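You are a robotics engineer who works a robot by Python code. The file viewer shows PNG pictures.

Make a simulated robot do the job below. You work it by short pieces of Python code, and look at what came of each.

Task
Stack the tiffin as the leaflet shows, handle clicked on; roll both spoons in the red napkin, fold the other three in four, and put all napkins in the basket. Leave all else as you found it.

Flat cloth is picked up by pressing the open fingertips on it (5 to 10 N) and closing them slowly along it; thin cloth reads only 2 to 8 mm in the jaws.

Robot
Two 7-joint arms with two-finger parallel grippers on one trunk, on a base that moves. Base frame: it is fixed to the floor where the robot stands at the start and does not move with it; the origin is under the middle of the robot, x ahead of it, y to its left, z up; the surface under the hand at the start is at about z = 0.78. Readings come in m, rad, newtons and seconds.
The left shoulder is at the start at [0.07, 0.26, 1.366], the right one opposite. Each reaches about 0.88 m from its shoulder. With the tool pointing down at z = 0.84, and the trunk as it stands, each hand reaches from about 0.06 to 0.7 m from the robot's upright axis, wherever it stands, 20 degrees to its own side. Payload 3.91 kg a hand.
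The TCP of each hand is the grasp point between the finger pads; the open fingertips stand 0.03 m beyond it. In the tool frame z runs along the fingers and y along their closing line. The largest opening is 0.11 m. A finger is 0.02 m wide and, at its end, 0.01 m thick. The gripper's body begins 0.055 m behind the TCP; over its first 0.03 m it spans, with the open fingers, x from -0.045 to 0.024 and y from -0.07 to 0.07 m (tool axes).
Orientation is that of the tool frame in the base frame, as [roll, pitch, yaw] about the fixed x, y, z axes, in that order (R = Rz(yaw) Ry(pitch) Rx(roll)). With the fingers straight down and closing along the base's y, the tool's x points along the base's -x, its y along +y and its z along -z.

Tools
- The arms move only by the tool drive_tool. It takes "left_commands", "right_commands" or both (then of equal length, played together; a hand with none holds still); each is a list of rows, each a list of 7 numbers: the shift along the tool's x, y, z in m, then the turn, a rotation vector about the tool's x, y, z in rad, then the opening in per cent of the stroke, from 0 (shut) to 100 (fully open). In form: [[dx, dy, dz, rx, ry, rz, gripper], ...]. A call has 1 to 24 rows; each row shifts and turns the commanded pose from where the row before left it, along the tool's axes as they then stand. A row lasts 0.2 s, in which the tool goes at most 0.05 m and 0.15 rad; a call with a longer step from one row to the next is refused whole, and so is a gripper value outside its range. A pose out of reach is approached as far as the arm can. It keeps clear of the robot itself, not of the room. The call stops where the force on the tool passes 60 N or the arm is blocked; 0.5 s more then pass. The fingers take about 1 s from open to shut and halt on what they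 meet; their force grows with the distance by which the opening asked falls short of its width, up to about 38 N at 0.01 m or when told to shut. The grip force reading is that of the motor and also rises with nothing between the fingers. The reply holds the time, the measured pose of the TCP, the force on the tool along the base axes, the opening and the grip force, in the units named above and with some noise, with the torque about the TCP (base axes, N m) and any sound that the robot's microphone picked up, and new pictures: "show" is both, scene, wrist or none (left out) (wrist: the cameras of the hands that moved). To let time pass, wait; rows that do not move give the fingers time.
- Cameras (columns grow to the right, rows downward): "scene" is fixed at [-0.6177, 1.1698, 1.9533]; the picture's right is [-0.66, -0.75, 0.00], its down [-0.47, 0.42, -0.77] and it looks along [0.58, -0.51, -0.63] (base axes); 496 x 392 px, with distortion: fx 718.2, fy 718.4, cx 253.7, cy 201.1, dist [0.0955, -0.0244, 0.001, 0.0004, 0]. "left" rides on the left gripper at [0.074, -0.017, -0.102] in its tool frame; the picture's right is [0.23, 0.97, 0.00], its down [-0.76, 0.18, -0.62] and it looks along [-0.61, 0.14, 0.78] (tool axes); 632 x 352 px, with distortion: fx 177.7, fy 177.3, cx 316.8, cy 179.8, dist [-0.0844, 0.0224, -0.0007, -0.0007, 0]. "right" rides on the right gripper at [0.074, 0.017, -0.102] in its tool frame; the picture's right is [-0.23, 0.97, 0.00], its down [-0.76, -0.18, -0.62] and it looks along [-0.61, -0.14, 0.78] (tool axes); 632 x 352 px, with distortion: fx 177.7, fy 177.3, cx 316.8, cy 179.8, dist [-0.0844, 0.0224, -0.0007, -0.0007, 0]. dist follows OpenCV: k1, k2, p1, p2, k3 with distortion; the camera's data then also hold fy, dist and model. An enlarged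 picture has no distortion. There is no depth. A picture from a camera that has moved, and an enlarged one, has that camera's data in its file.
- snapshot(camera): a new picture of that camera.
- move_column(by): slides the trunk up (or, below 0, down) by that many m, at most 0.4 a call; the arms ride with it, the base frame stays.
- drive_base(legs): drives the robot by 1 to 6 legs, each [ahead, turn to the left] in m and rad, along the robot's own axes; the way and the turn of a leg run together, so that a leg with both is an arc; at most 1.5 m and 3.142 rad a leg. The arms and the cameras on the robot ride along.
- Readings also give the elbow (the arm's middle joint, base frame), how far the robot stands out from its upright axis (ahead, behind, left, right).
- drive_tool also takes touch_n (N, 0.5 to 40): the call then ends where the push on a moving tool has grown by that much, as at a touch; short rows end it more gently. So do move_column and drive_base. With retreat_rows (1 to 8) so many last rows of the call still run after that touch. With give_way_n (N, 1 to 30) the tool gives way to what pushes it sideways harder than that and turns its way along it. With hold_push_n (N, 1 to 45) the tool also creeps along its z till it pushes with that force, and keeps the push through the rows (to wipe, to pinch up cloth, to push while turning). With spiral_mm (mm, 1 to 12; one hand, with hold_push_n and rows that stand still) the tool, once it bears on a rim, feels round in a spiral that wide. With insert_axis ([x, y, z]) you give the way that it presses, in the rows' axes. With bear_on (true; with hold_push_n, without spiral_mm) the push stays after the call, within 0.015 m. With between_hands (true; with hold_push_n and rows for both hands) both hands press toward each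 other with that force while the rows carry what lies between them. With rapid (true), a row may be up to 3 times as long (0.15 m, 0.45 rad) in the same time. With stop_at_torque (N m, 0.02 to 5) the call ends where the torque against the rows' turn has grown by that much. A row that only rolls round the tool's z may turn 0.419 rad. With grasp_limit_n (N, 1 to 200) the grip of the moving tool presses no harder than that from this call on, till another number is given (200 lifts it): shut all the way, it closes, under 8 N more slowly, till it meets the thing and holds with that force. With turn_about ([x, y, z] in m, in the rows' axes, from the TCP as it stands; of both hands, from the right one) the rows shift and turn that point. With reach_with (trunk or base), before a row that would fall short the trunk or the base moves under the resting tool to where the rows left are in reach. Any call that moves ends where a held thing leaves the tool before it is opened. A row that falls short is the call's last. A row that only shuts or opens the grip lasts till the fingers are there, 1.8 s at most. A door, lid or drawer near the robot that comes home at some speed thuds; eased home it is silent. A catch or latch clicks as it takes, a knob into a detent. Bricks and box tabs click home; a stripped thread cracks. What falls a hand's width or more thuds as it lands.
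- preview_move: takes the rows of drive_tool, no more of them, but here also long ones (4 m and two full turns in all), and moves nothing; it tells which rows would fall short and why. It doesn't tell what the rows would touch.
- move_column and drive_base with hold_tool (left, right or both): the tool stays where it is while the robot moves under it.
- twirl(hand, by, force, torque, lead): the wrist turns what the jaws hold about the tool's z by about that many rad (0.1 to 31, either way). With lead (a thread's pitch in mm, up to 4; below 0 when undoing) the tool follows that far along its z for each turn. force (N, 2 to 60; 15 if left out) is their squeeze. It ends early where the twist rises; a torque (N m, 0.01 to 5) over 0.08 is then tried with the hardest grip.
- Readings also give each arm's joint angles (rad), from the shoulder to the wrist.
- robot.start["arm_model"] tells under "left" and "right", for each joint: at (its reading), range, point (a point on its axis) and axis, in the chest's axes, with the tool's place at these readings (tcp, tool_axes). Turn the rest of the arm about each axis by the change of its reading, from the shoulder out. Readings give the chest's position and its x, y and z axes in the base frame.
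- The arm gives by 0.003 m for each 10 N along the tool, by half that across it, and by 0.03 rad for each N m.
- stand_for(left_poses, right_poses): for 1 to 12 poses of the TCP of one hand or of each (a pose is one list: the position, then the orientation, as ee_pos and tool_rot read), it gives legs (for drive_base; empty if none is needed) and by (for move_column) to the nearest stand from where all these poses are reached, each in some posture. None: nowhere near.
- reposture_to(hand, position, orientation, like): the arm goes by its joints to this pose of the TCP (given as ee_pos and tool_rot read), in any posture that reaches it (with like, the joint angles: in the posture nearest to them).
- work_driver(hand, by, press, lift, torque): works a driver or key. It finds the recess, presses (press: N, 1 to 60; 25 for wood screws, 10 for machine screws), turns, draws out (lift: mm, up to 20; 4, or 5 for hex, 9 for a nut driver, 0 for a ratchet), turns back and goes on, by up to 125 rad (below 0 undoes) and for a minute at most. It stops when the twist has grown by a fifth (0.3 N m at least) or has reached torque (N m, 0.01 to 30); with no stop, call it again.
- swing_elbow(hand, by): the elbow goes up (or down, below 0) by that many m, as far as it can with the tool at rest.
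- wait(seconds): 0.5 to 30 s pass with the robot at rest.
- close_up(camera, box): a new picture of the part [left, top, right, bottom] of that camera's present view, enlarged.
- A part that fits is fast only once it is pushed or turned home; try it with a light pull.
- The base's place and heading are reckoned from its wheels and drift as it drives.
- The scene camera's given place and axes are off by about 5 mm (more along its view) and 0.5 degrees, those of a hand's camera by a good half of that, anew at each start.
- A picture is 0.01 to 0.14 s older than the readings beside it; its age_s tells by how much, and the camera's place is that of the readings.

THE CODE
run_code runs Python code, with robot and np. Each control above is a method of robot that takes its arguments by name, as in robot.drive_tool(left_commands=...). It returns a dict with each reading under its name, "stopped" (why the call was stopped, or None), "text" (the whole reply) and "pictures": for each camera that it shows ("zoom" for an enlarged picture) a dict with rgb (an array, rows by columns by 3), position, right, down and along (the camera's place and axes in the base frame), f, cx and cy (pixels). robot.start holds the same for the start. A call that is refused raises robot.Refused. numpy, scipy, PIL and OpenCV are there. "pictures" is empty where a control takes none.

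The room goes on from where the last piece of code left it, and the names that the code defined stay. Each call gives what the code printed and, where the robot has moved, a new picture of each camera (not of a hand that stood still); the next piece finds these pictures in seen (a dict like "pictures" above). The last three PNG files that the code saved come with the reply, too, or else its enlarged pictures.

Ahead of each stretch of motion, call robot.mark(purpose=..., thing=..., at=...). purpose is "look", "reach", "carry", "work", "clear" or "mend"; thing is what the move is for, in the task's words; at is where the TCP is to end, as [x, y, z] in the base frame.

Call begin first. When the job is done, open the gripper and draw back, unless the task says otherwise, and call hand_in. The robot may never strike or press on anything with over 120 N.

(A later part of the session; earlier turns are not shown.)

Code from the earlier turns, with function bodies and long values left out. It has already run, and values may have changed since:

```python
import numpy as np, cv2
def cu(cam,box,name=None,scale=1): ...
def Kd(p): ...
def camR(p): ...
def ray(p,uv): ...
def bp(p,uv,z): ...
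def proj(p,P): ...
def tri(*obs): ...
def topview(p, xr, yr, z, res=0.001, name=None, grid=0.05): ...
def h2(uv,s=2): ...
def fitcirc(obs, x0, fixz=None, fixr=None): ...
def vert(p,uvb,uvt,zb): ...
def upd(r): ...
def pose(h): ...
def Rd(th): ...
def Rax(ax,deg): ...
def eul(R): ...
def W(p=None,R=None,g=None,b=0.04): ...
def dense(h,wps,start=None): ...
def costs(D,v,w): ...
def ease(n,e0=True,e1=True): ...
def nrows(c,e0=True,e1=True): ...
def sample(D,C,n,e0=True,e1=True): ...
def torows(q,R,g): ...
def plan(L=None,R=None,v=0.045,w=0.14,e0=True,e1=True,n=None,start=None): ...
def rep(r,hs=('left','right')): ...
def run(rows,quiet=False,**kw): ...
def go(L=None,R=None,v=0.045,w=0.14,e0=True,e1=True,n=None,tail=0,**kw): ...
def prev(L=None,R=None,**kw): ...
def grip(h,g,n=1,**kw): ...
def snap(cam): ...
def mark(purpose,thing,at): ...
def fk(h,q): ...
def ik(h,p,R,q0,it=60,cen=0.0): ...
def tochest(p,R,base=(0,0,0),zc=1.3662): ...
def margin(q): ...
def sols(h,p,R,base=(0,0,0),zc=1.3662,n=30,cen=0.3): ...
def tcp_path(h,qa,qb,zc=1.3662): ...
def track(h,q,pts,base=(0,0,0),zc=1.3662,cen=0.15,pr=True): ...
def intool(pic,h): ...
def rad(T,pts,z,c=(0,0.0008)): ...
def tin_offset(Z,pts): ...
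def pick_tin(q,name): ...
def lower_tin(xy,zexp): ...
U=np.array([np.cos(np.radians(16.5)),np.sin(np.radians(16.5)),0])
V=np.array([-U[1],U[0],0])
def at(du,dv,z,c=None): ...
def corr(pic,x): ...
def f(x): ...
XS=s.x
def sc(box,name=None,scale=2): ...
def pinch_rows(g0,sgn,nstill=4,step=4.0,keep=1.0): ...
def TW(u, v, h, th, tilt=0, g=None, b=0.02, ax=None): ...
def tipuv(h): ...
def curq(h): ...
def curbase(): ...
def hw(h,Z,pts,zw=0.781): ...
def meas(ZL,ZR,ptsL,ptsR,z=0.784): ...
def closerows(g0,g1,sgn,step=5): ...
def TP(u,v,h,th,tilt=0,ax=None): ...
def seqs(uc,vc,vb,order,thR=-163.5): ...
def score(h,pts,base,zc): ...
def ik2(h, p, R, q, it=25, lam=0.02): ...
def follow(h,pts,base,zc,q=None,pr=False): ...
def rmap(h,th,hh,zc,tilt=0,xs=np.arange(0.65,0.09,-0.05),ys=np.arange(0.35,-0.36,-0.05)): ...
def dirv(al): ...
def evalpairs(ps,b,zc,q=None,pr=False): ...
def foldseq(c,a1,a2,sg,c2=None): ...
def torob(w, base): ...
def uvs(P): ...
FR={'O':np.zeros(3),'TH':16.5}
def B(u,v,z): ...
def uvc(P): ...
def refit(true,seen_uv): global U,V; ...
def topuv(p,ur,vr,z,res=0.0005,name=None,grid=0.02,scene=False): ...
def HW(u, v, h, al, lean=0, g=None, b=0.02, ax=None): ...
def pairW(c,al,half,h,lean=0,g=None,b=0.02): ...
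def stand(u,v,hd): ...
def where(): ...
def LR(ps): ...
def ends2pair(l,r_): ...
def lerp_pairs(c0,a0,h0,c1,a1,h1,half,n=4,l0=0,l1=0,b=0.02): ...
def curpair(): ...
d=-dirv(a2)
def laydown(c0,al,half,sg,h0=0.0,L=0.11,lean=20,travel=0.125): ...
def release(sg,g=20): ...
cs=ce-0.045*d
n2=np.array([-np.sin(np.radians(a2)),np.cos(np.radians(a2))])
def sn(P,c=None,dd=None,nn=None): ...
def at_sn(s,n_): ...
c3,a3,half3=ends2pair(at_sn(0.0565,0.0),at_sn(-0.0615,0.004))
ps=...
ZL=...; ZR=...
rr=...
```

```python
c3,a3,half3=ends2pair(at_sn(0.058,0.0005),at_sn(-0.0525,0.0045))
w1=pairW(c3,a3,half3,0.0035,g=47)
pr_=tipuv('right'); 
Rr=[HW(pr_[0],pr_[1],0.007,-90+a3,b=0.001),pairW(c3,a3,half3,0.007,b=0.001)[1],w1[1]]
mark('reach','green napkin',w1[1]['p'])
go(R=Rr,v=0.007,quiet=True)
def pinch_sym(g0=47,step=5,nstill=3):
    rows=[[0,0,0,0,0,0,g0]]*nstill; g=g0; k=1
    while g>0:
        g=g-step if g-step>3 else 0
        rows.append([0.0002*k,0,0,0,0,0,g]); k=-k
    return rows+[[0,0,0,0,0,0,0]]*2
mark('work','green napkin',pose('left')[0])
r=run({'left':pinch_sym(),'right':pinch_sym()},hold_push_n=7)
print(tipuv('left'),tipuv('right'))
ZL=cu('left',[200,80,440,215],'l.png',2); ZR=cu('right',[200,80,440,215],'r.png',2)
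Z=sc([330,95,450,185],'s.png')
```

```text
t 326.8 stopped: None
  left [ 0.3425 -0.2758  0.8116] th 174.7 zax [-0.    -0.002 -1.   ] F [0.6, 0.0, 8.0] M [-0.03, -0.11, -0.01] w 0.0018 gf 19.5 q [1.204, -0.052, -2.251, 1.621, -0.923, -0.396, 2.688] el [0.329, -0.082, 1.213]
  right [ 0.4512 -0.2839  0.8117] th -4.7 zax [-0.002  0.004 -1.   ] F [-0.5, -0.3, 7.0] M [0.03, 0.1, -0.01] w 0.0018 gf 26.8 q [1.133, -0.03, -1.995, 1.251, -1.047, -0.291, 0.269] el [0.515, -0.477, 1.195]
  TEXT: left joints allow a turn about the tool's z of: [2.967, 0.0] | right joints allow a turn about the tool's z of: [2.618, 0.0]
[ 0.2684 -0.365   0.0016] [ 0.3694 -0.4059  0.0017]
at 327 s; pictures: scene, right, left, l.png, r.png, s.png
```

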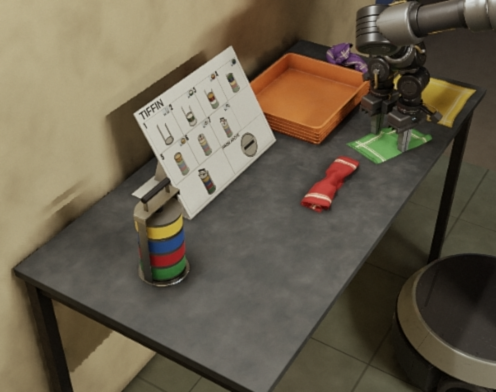

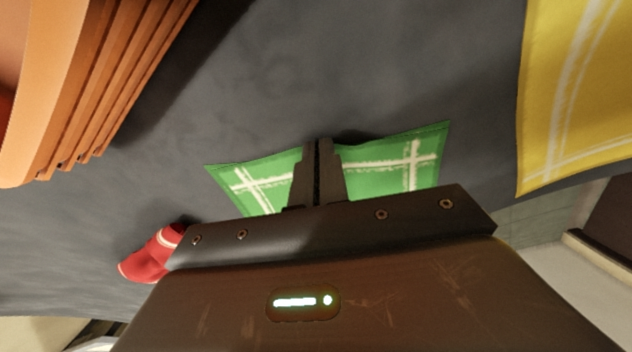

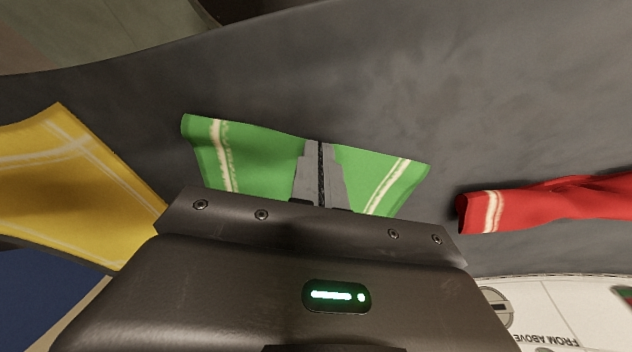

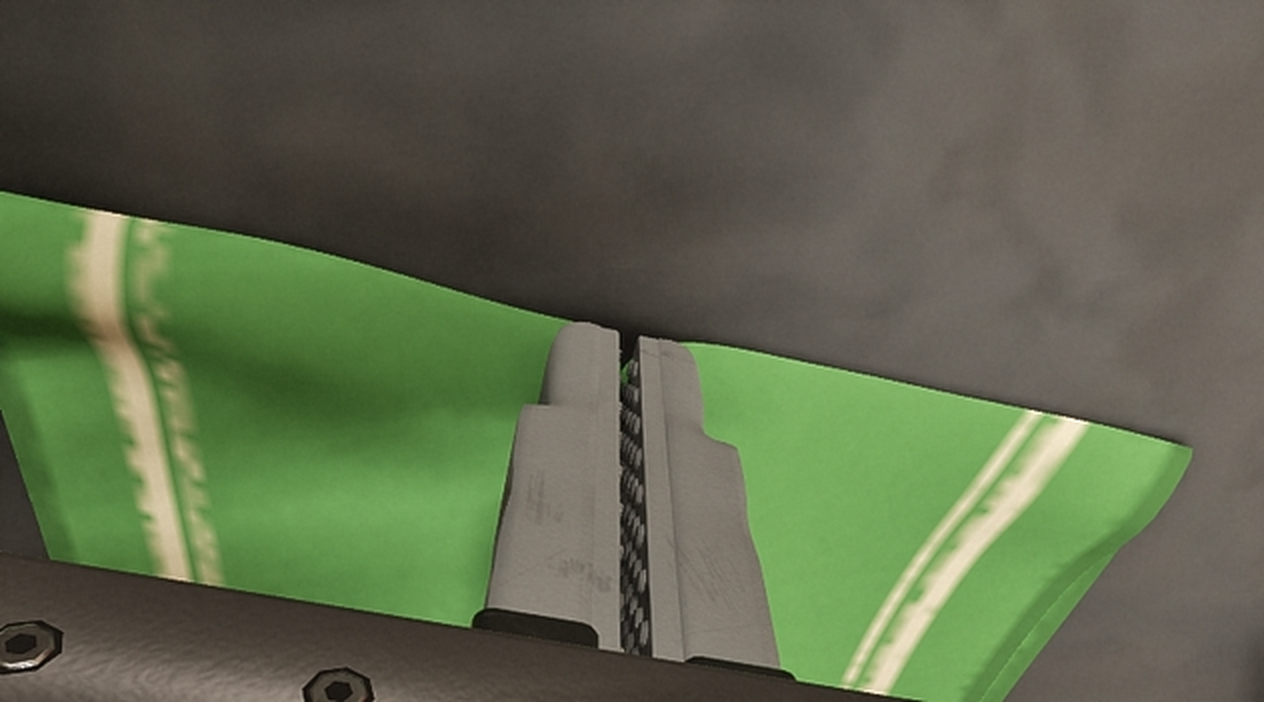

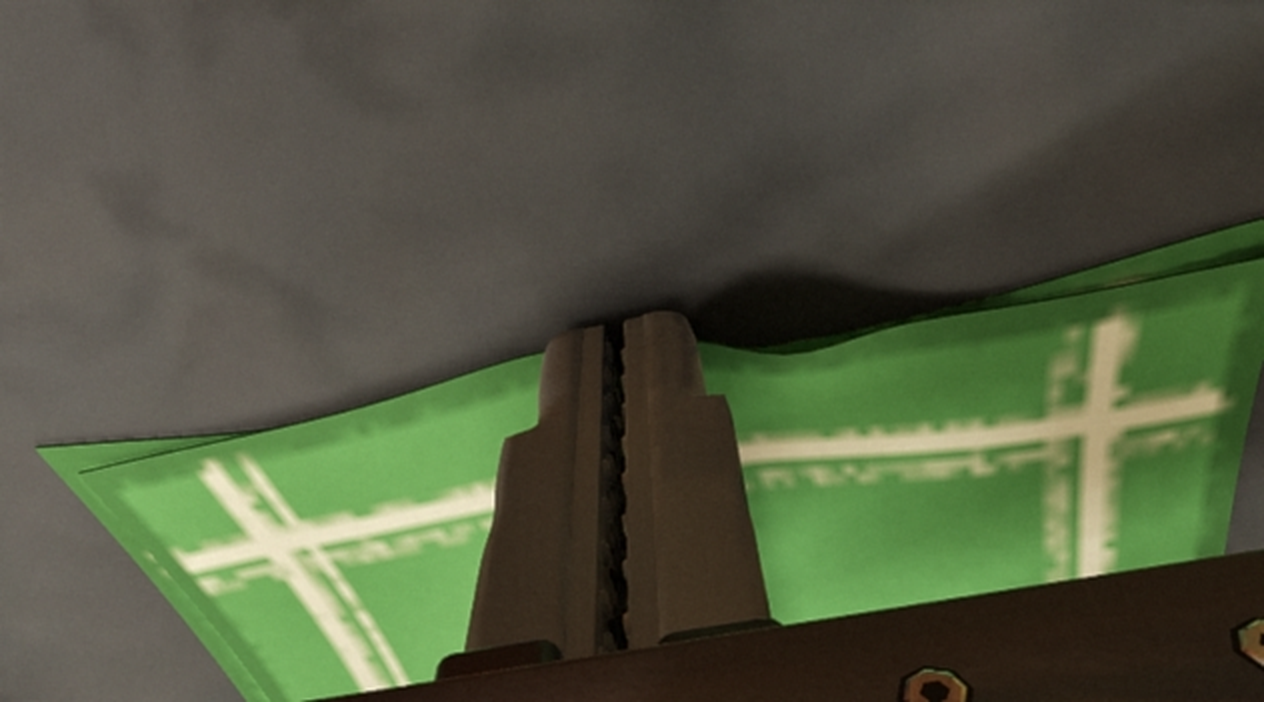

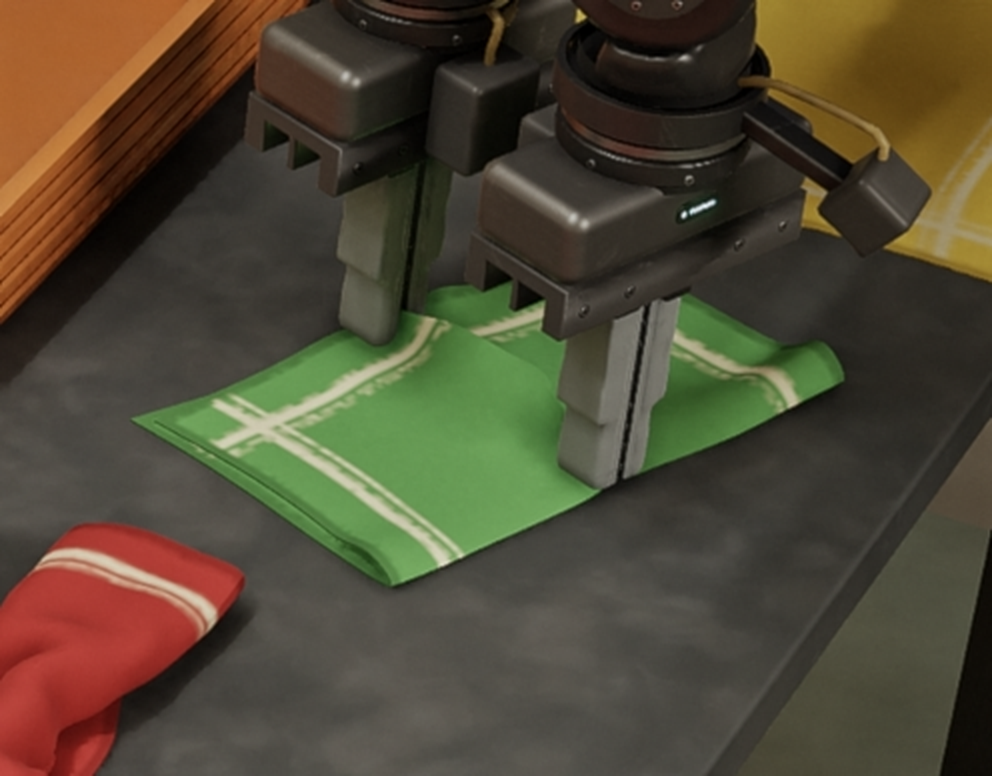

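```python
c,al,half=curpair(); print(c,al,half)
def pairW(c,al,half,h,lean=0,g=None,b=0.02,splay=0):
    a=np.radians(al); n=np.array([-np.sin(a),np.cos(a)]); c=np.array(c,float)
    ax=n[0]*U+n[1]*V; dd=np.cos(a)*U+np.sin(a)*V; out=[]
    for s in (1,-1):
        p=c+s*half*n; R=Rax(ax,lean)@Rax(dd,-s*splay)@Rd(FR['TH']+al+s*90)
        out.append(W(B(p[0],p[1],0.78+h)-0.03*R[:,2],R,g,b))
    return tuple(out)
w=pairW((0.3,-0.4),0,0.1,0.0,15,splay=5); print(uvc(w[0]['R'][:,2]+FR['O']).round(3),uvc(w[1]['R'][:,2]+FR['O']).round(3))
ps=[pairW(c,al,half,0.03),pairW(c,al,half+0.0003,0.065,splay=2)]
mark('work','green napkin',ps[-1][0]['p'])
r=go(**LR(ps),v=0.02)
ZL=cu('left',[200,80,440,215],'l.png',2); ZR=cu('right',[200,80,440,215],'r.png',2)
Z=sc([330,85,450,175],'s.png')
p0=corr(robot.start['pictures']['scene'],XS)
for px in ((463,280),(447,385),(470,200)):
    v_=ray(p0,np.array([px],float))[0]; o=np.array(p0['position'])
    print(px,[(o+v_*(y-o[1])/v_[1]).round(3).tolist() for y in (0.05,0.07,0.09)])
```

```text
[ 0.3189 -0.3855] 67.9979000173598 0.05447159074586833
[[-0.258 -0.087 -0.962]] [[-0.258  0.087 -0.962]]
t 328.2 stopped: None
  left [ 0.3406 -0.2748  0.8728] th 176.0 zax [ 0.031 -0.001 -1.   ] F [-0.4, 0.3, -0.1] M [-0.03, -0.07, -0.01] w 0.0018 gf 19.7 q [1.243, 0.017, -2.068, 1.82, -1.15, -0.468, 2.833] el [0.328, -0.057, 1.23]
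  right [ 0.4529 -0.2841  0.8722] th -4.3 zax [-0.03  -0.003 -1.   ] F [0.2, -0.2, -0.7] M [0.02, 0.03, -0.01] w 0.0018 gf 26.8 q [1.234, 0.012, -1.918, 1.424, -1.171, -0.255, 0.375] el [0.538, -0.483, 1.231]
  TEXT: left joints allow a turn about the tool's z of: [5.934, -0.175] | right joints allow a turn about the tool's z of: [2.793, -0.698]
(463, 280) [[-0.072, 0.05, 0.8], [-0.082, 0.07, 0.821], [-0.092, 0.09, 0.841]]
(447, 385) [[-0.1, 0.05, 0.45], [-0.109, 0.07, 0.477], [-0.118, 0.09, 0.503]]
(470, 200) [[-0.042, 0.05, 1.013], [-0.053, 0.07, 1.029], [-0.063, 0.09, 1.046]]
at 328 s; pictures: scene, right, left, l.png, r.png, s.png
```

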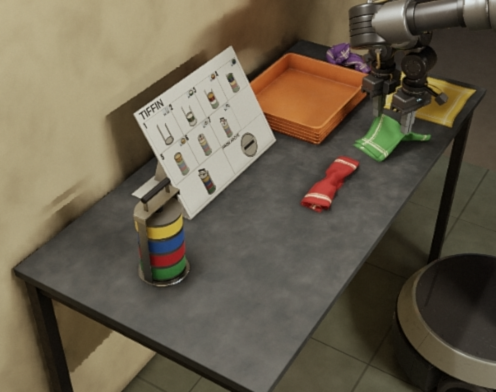

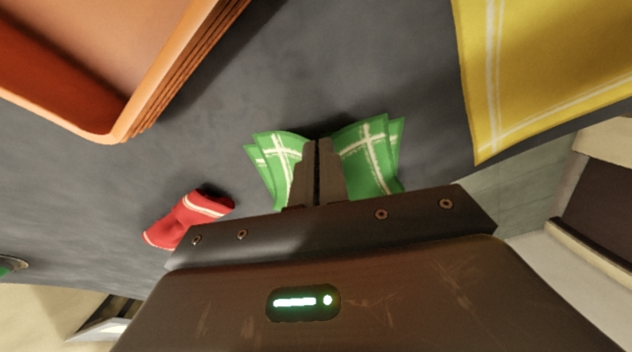

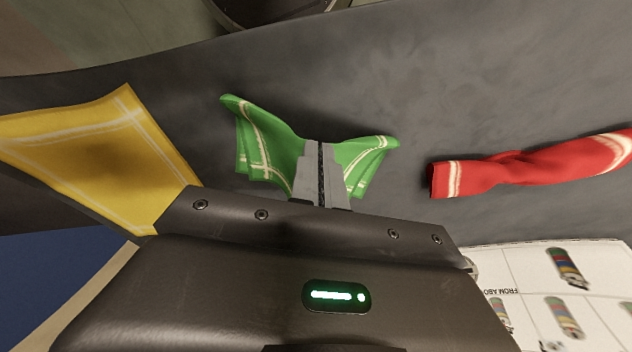

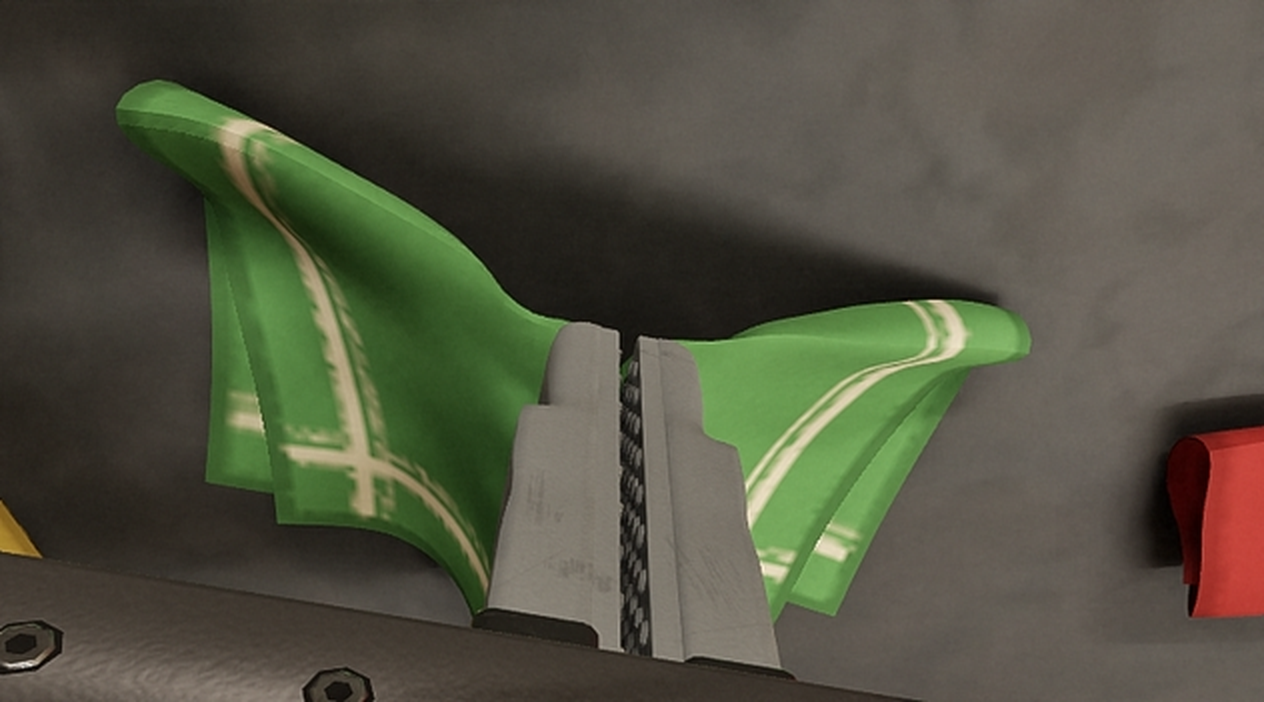

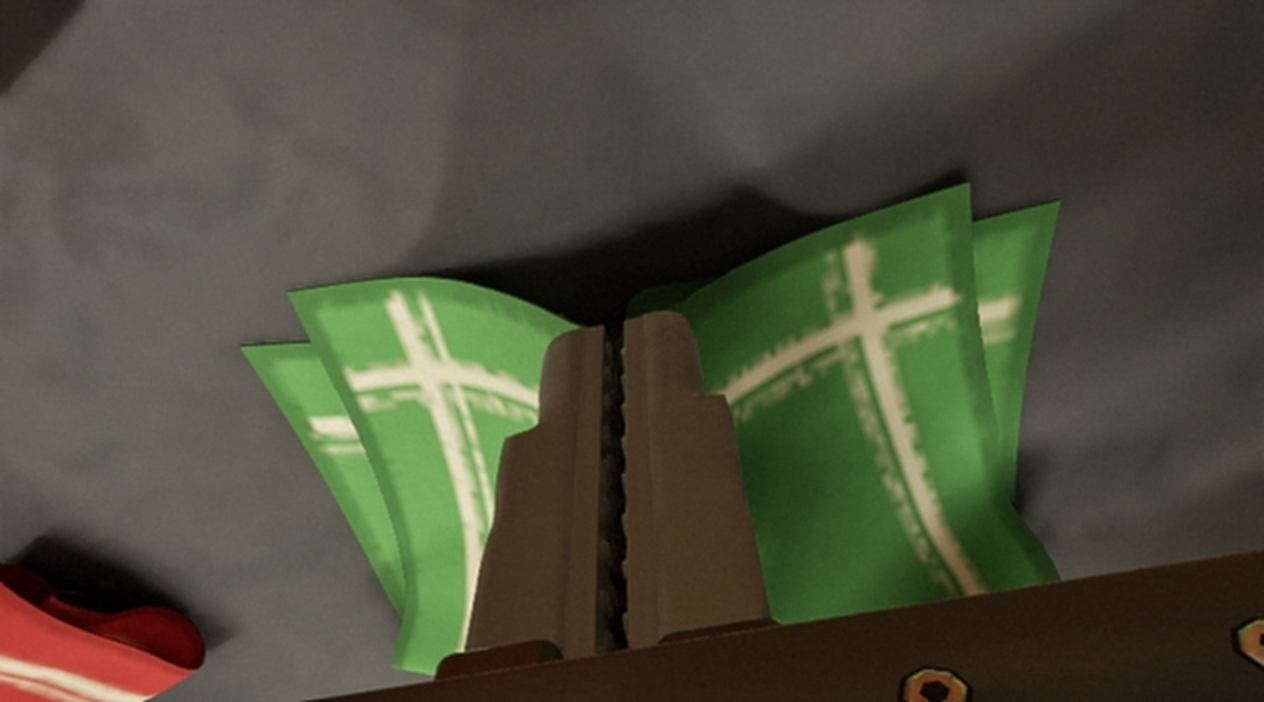

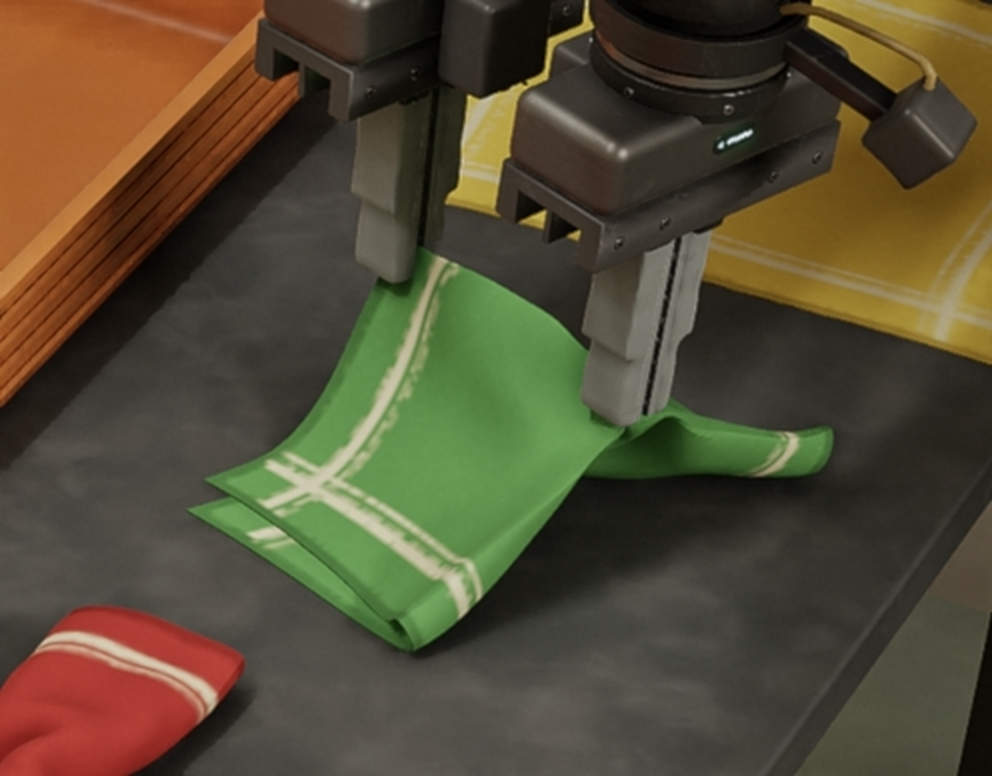

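```python
Z=sc([355,120,410,165],'s.png')
ZR=cu('right',[275,105,375,165],'r.png',2); ZL=cu('left',[270,110,370,170],'l.png',2)
```

```text
at 328 s; pictures: s.png, r.png, l.png
```

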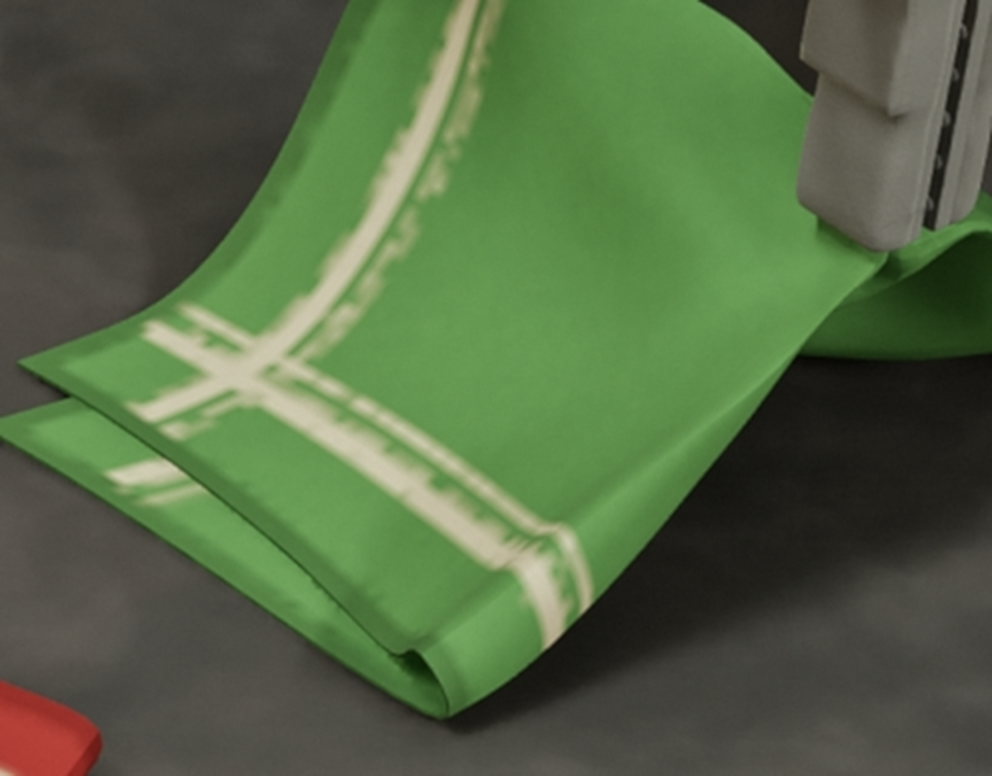

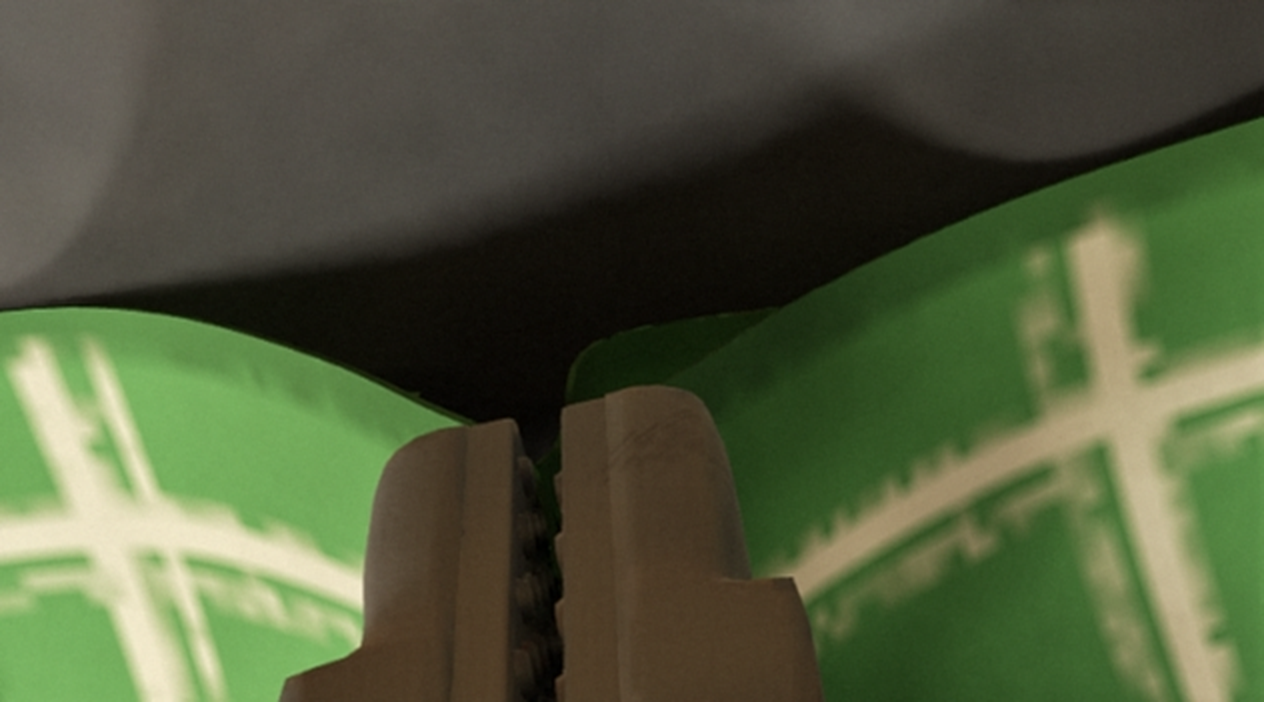

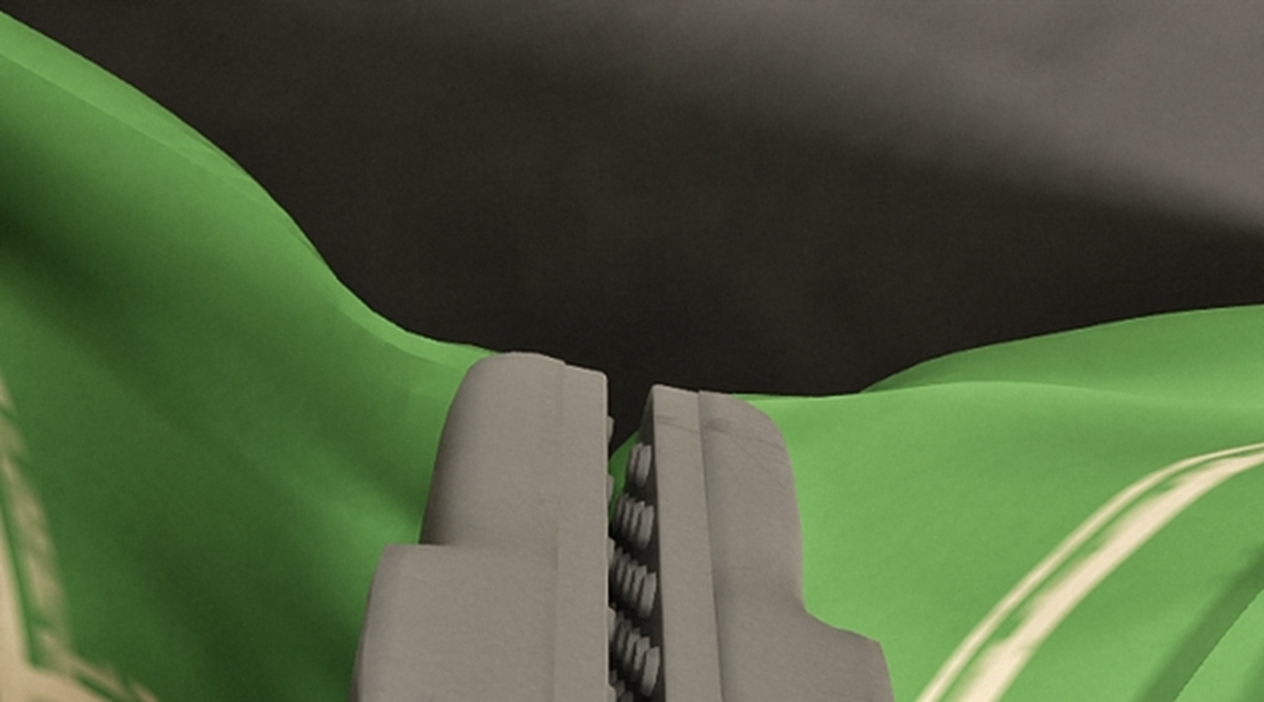

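```python
ZR=cu('right',[200,80,440,215]); ZL=cu('left',[200,80,440,215])
tp=tipuv('right'); tl=tipuv('left')
for nm,px in (('top+',(288,292)),('top-',(969,183)),('low+',(241,346)),('low-',(1060,201))):
    P=hw('right',ZR,[px],0.782)[0]; print(nm,sn(P),'dist to right tip %.4f'%np.linalg.norm(np.r_[P[:2]-tp[:2],tp[2]]),'to left tip %.4f'%np.linalg.norm(np.r_[P[:2]-tl[:2],tl[2]]))
for nm,px in (('fold-',(135,90)),('fold+',(1025,335))):
    P=hw('left',ZL,[px],0.786)[0]; print(nm,sn(P),'to left tip %.4f'%np.linalg.norm(np.r_[P[:2]-tl[:2],tl[2]-0.005]))
print(sn(np.array([tl,tp])))
```

```text
top+ [[-0.0544, 0.0831]] dist to right tip 0.1005 to left tip 0.1534
top- [[-0.0515, -0.0708]] dist to right tip 0.0973 to left tip 0.1444
low+ [[-0.0433, 0.1]] dist to right tip 0.1147 to left tip 0.1558
low- [[-0.0439, -0.0907]] dist to right tip 0.1137 to left tip 0.1499
fold- [[0.0624, -0.101]] to left tip 0.1161
fold+ [[0.0655, 0.0976]] to left tip 0.1140
[[0.0579, -0.0004], [-0.0528, 0.0041]]
at 328 s; pictures: 560_zoom.png, 561_zoom.png
```

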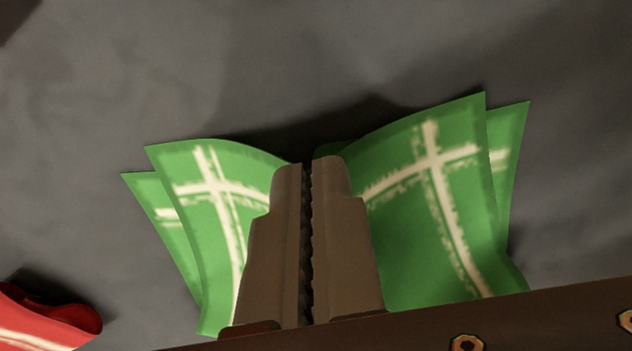

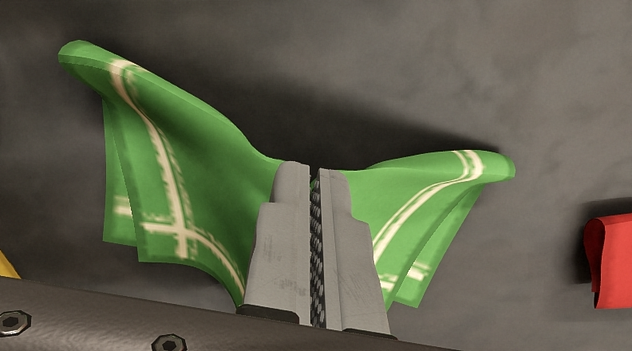

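```python
ps=[pairW(c,al,half,0.03),pairW(c,al,half,0.0075)]
mark('mend','green napkin',ps[-1][0]['p'])
r=go(**LR(ps),v=0.014,quiet=True)
print(tipuv('left'),tipuv('right'))
ZL=cu('left',[170,70,470,220],'l.png',2); ZR=cu('right',[170,70,470,220],'r.png',2)
Z=sc([330,95,450,185],'s.png')
```

```text
[ 0.2691 -0.3647  0.0068] [ 0.3695 -0.4051  0.0068]
at 330 s; pictures: scene, right, left, l.png, r.png, s.png
```

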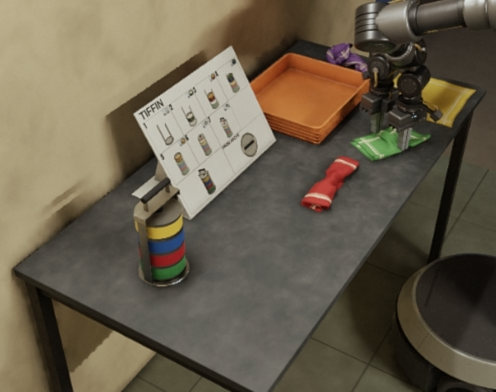

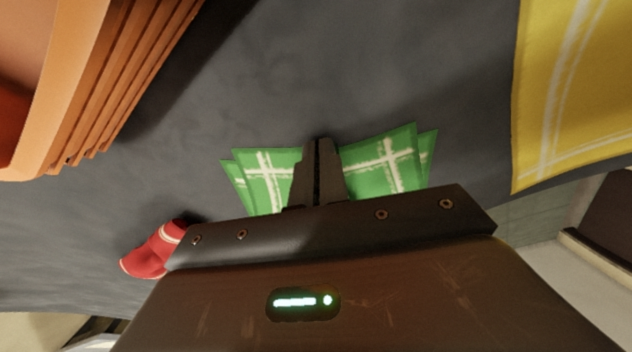

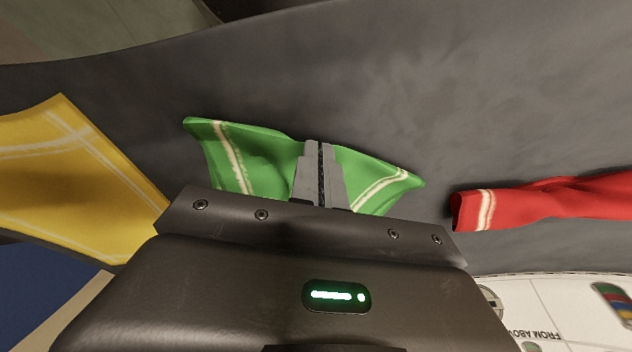

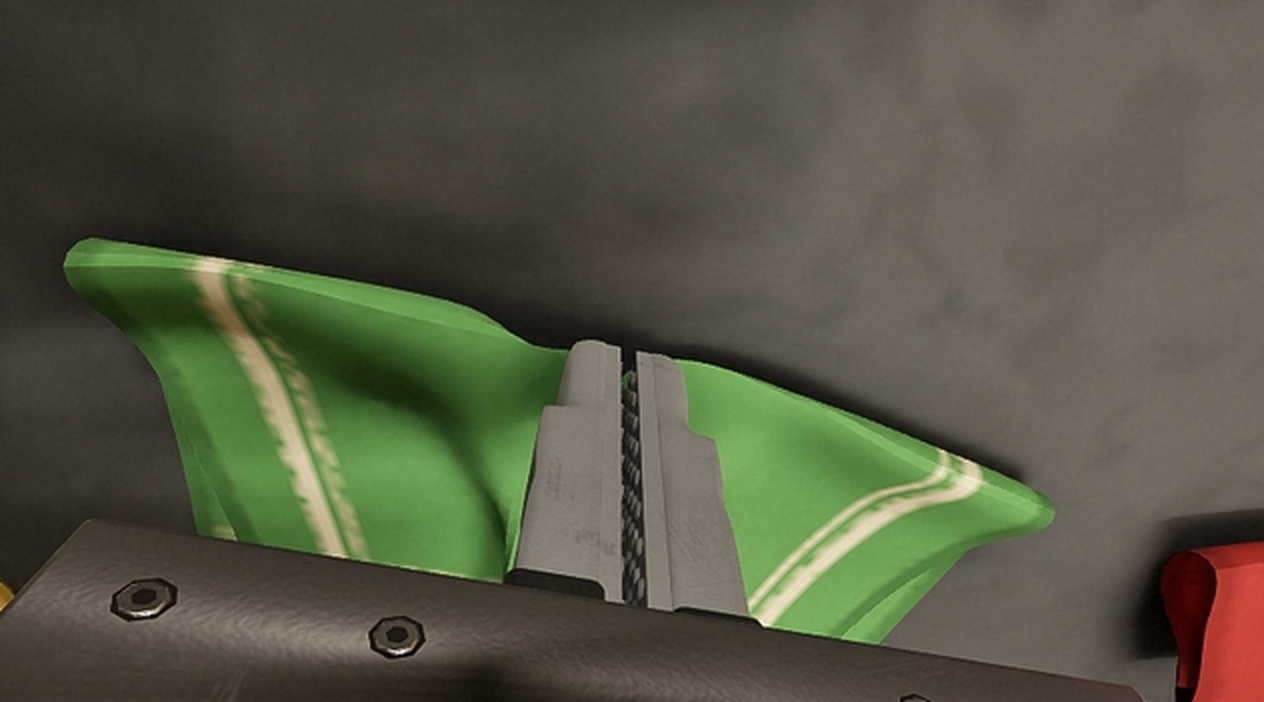

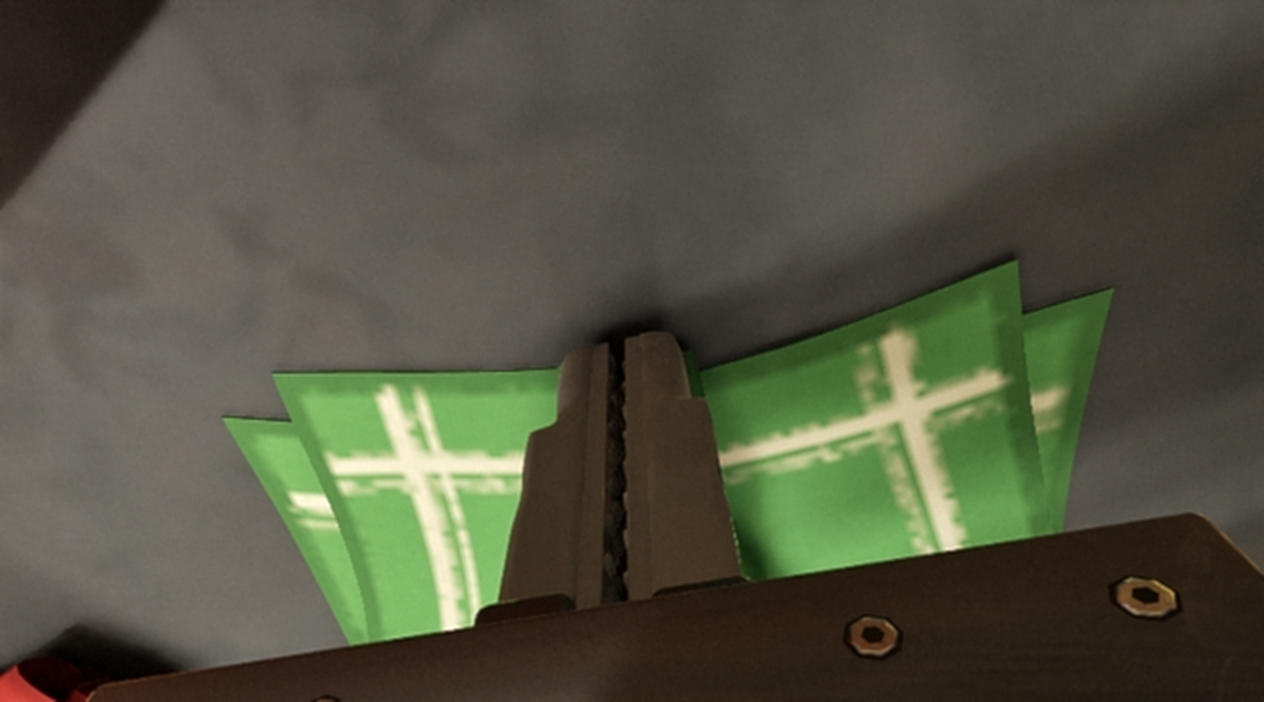

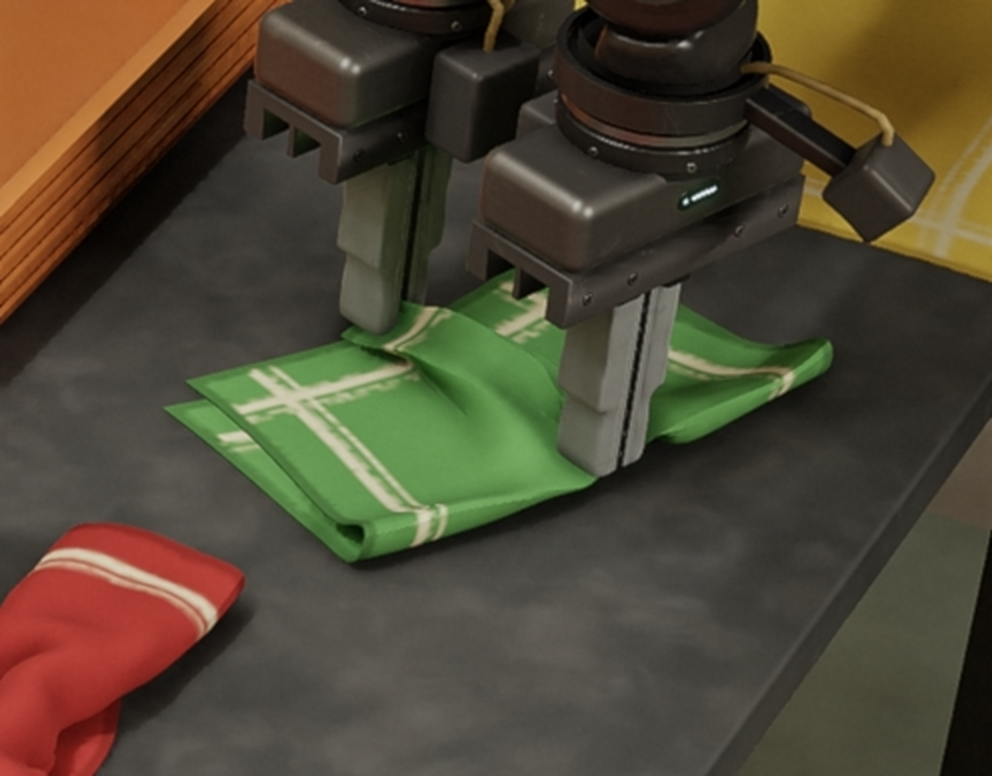

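```python
rows=[[0,0,0.0035,0,0,0,0]]+[[0.0005*(-1)**i,0,0,0,0,0,g] for i,g in enumerate((8,16,26,36,46,56,66,76,86,94))]+[[0,0,0,0,0,0,94]]
r=run({'left':rows,'right':rows})
print(tipuv('left'),tipuv('right'))
ZL=cu('left',[170,70,470,220],'l.png',2); ZR=cu('right',[170,70,470,220],'r.png',2)
Z=sc([330,95,450,185],'s.png')
```

```text
t 333.6 stopped: None
  left [ 0.3431 -0.2751  0.8135] th 175.8 zax [ 0.005 -0.002 -1.   ] F [-0.2, 0.2, 0.1] M [-0.01, -0.04, 0.01] w 0.1033 gf 0.1 q [1.208, -0.049, -2.248, 1.632, -0.929, -0.403, 2.714] el [0.33, -0.08, 1.215]
  right [ 0.4517 -0.2833  0.8128] th -4.4 zax [-0.002 -0.003 -1.   ] F [0.2, -0.2, -0.2] M [0.02, 0.02, -0.01] w 0.1033 gf 0.1 q [1.131, -0.031, -1.984, 1.25, -1.063, -0.295, 0.262] el [0.515, -0.477, 1.195]
  TEXT: left joints allow a turn about the tool's z of: [2.967, 0.0] | right joints allow a turn about the tool's z of: [2.618, 0.0]
[ 0.2693 -0.3646  0.0035] [ 0.37   -0.4056  0.0028]
at 334 s; pictures: scene, right, left, l.png, r.png, s.png
```

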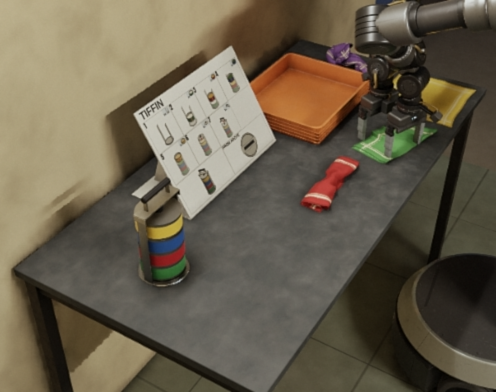

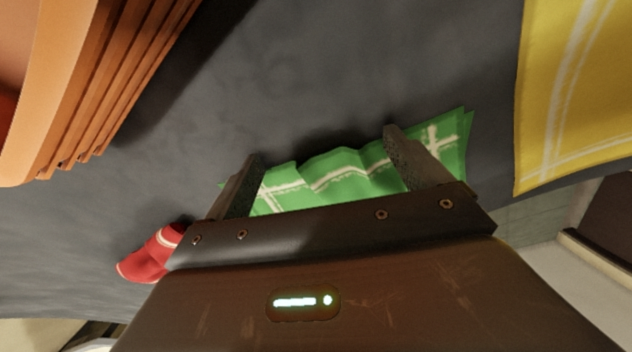

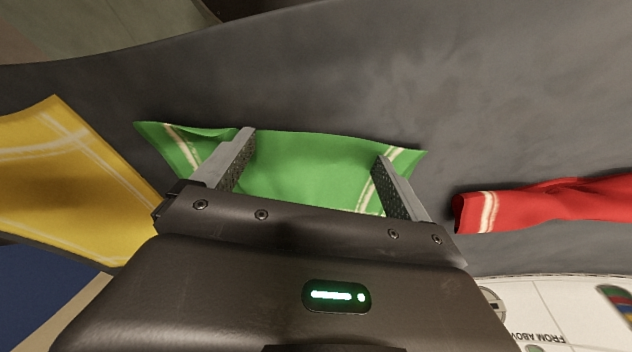

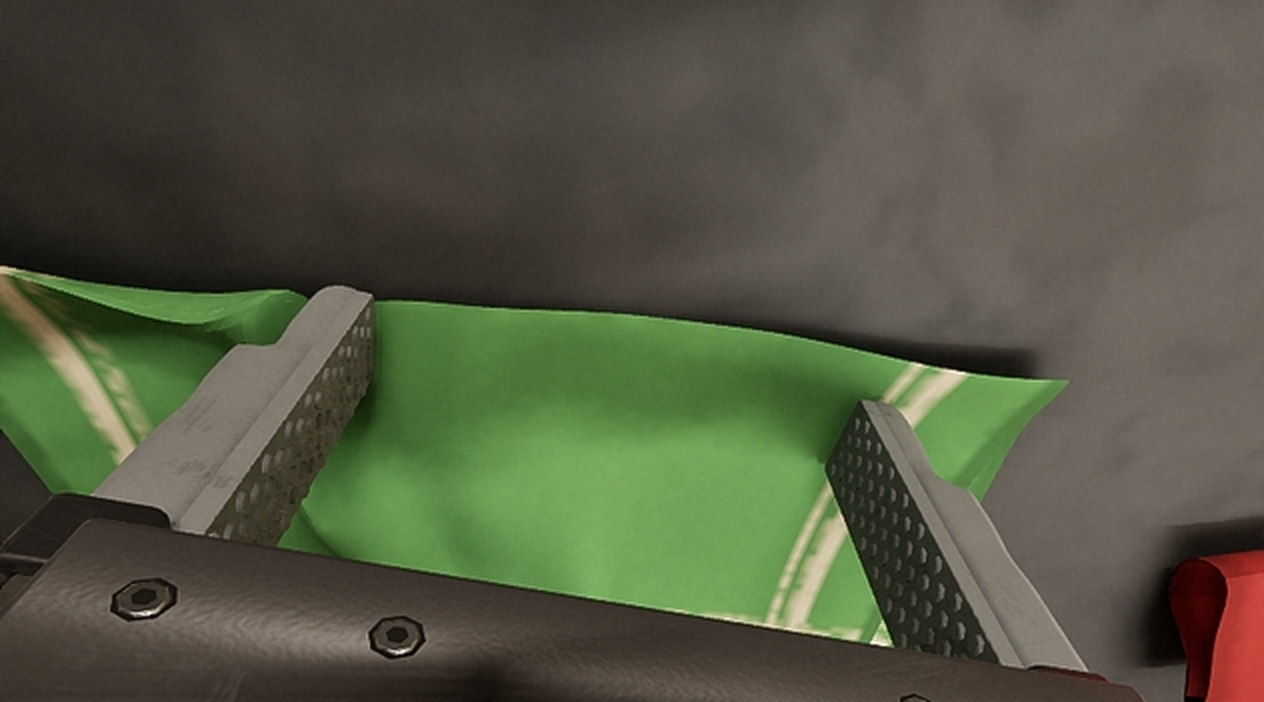

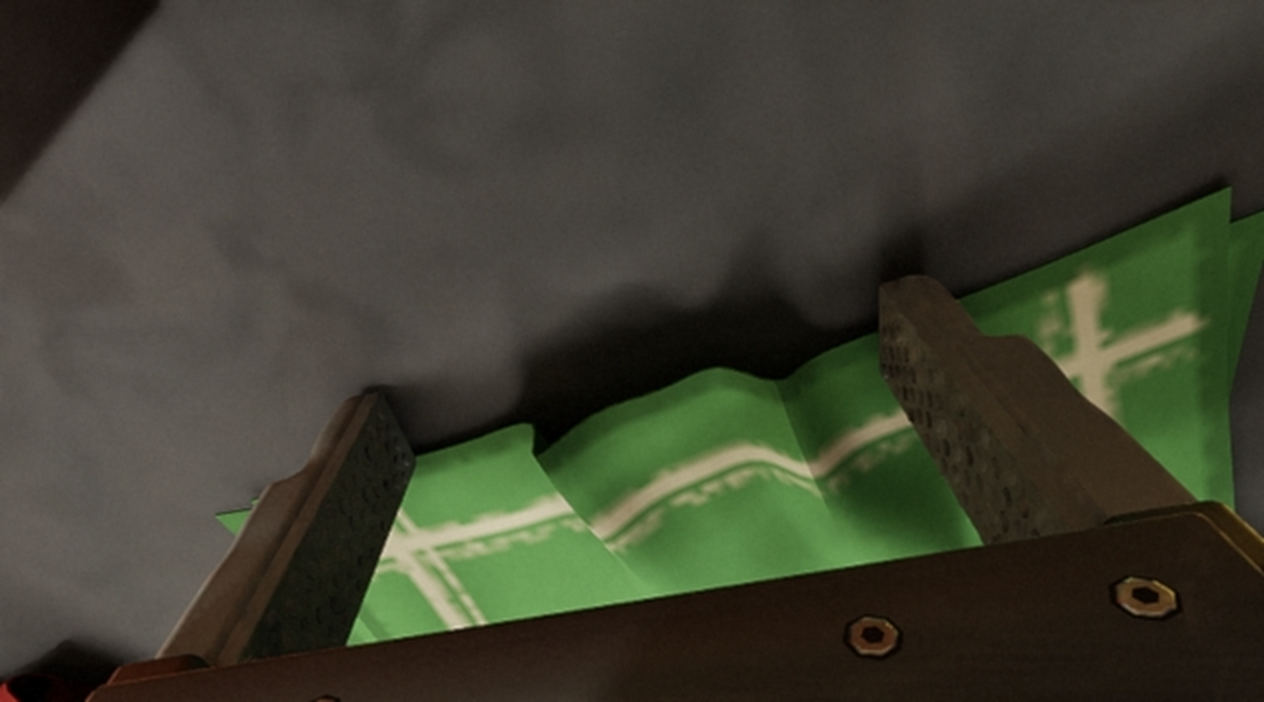

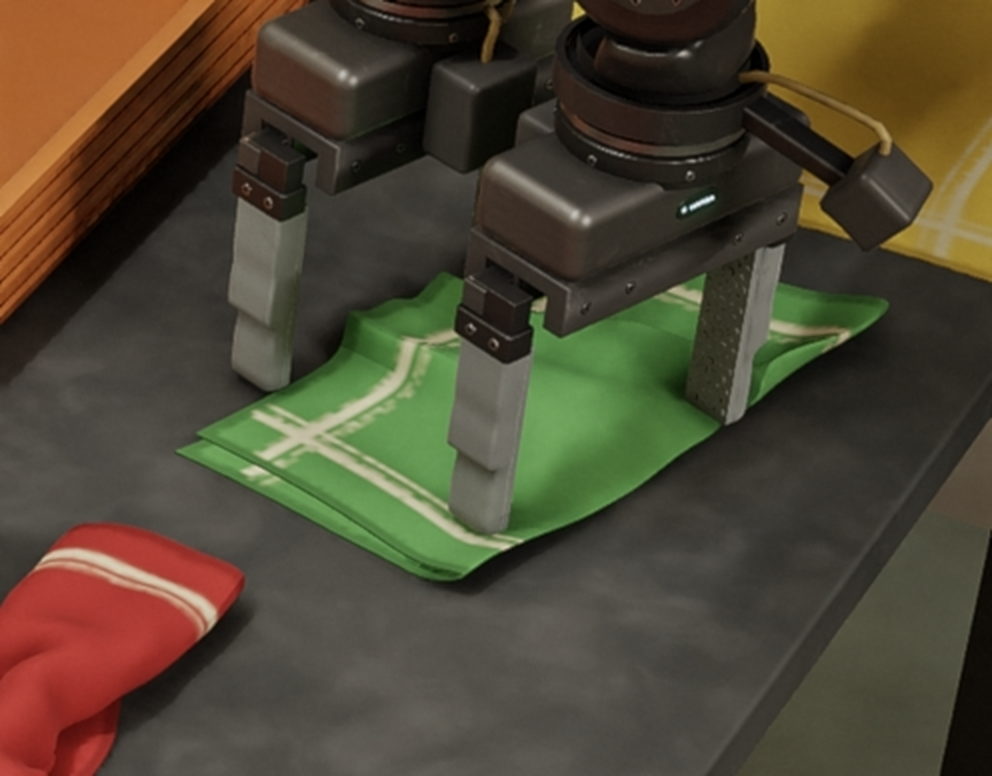

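```python
E=uvs(bp(Z,h2([(462,577),(887,300)]),0.79)); print(E.round(4))
print(hw('left',ZL,[(1068,381)],0.79).round(4))
c,al,half=curpair()
ce_,ae,he=ends2pair(E[0,:2],E[1,:2]); print(ce_,ae,he)
dd=dirv(ae)
ps=[pairW(c,al,half+0.004,0.04,g=94,b=0.02),pairW(c,35,0.075,0.065,g=70,b=0.03),pairW((c+ce_)/2,0,0.095,0.065,g=45,b=0.03),pairW(ce_+0.01*dd,ae,he-0.008,0.05,g=34)]
rr=prev(**LR(ps),v=0.04)
if 'fall short' not in rr['text']:
    mark('mend','green napkin',ps[-1][0]['p'])
    r=go(**LR(ps),v=0.04)
    print(tipuv('left'),tipuv('right'))
    ZL=cu('left',[220,70,440,210],'l.png',2); ZR=cu('right',[200,70,420,210],'r.png',2)
    Z=sc([330,95,450,185],'s.png')
```

```text
[[ 0.279  -0.2706  0.79  ]
 [ 0.2194 -0.5071  0.79  ]]
[[ 0.2771 -0.274   0.79  ]]
[ 0.2492 -0.3889] -14.154206223772814 0.12193622984629034
13 rows; every row is in reach
t 336.9 stopped: None
  left [ 0.3349 -0.1902  0.8601] th 93.6 zax [-0.003 -0.002 -1.   ] F [-0.3, 0.2, 0.1] M [-0.02, -0.05, 0.0] w 0.0374 gf 0.0 q [1.325, 0.187, -2.204, 1.831, -0.96, -0.396, 1.203] el [0.304, 0.005, 1.2559]
  right [ 0.3481 -0.4175  0.86  ] th -86.3 zax [ 0.     0.005 -1.   ] F [0.5, 0.0, -0.4] M [-0.01, 0.06, -0.01] w 0.0367 gf 0.1 q [1.122, 0.147, -2.047, 1.998, -1.255, -0.628, 2.251] el [0.544, -0.539, 1.189]
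  TEXT: left joints allow a turn about the tool's z of: [4.363, -1.92] | right joints allow a turn about the tool's z of: [0.698, -5.411]
[ 0.2873 -0.2812  0.0501] [ 0.2304 -0.5015  0.05  ]
at 337 s; pictures: scene, right, left, l.png, r.png, s.png
```

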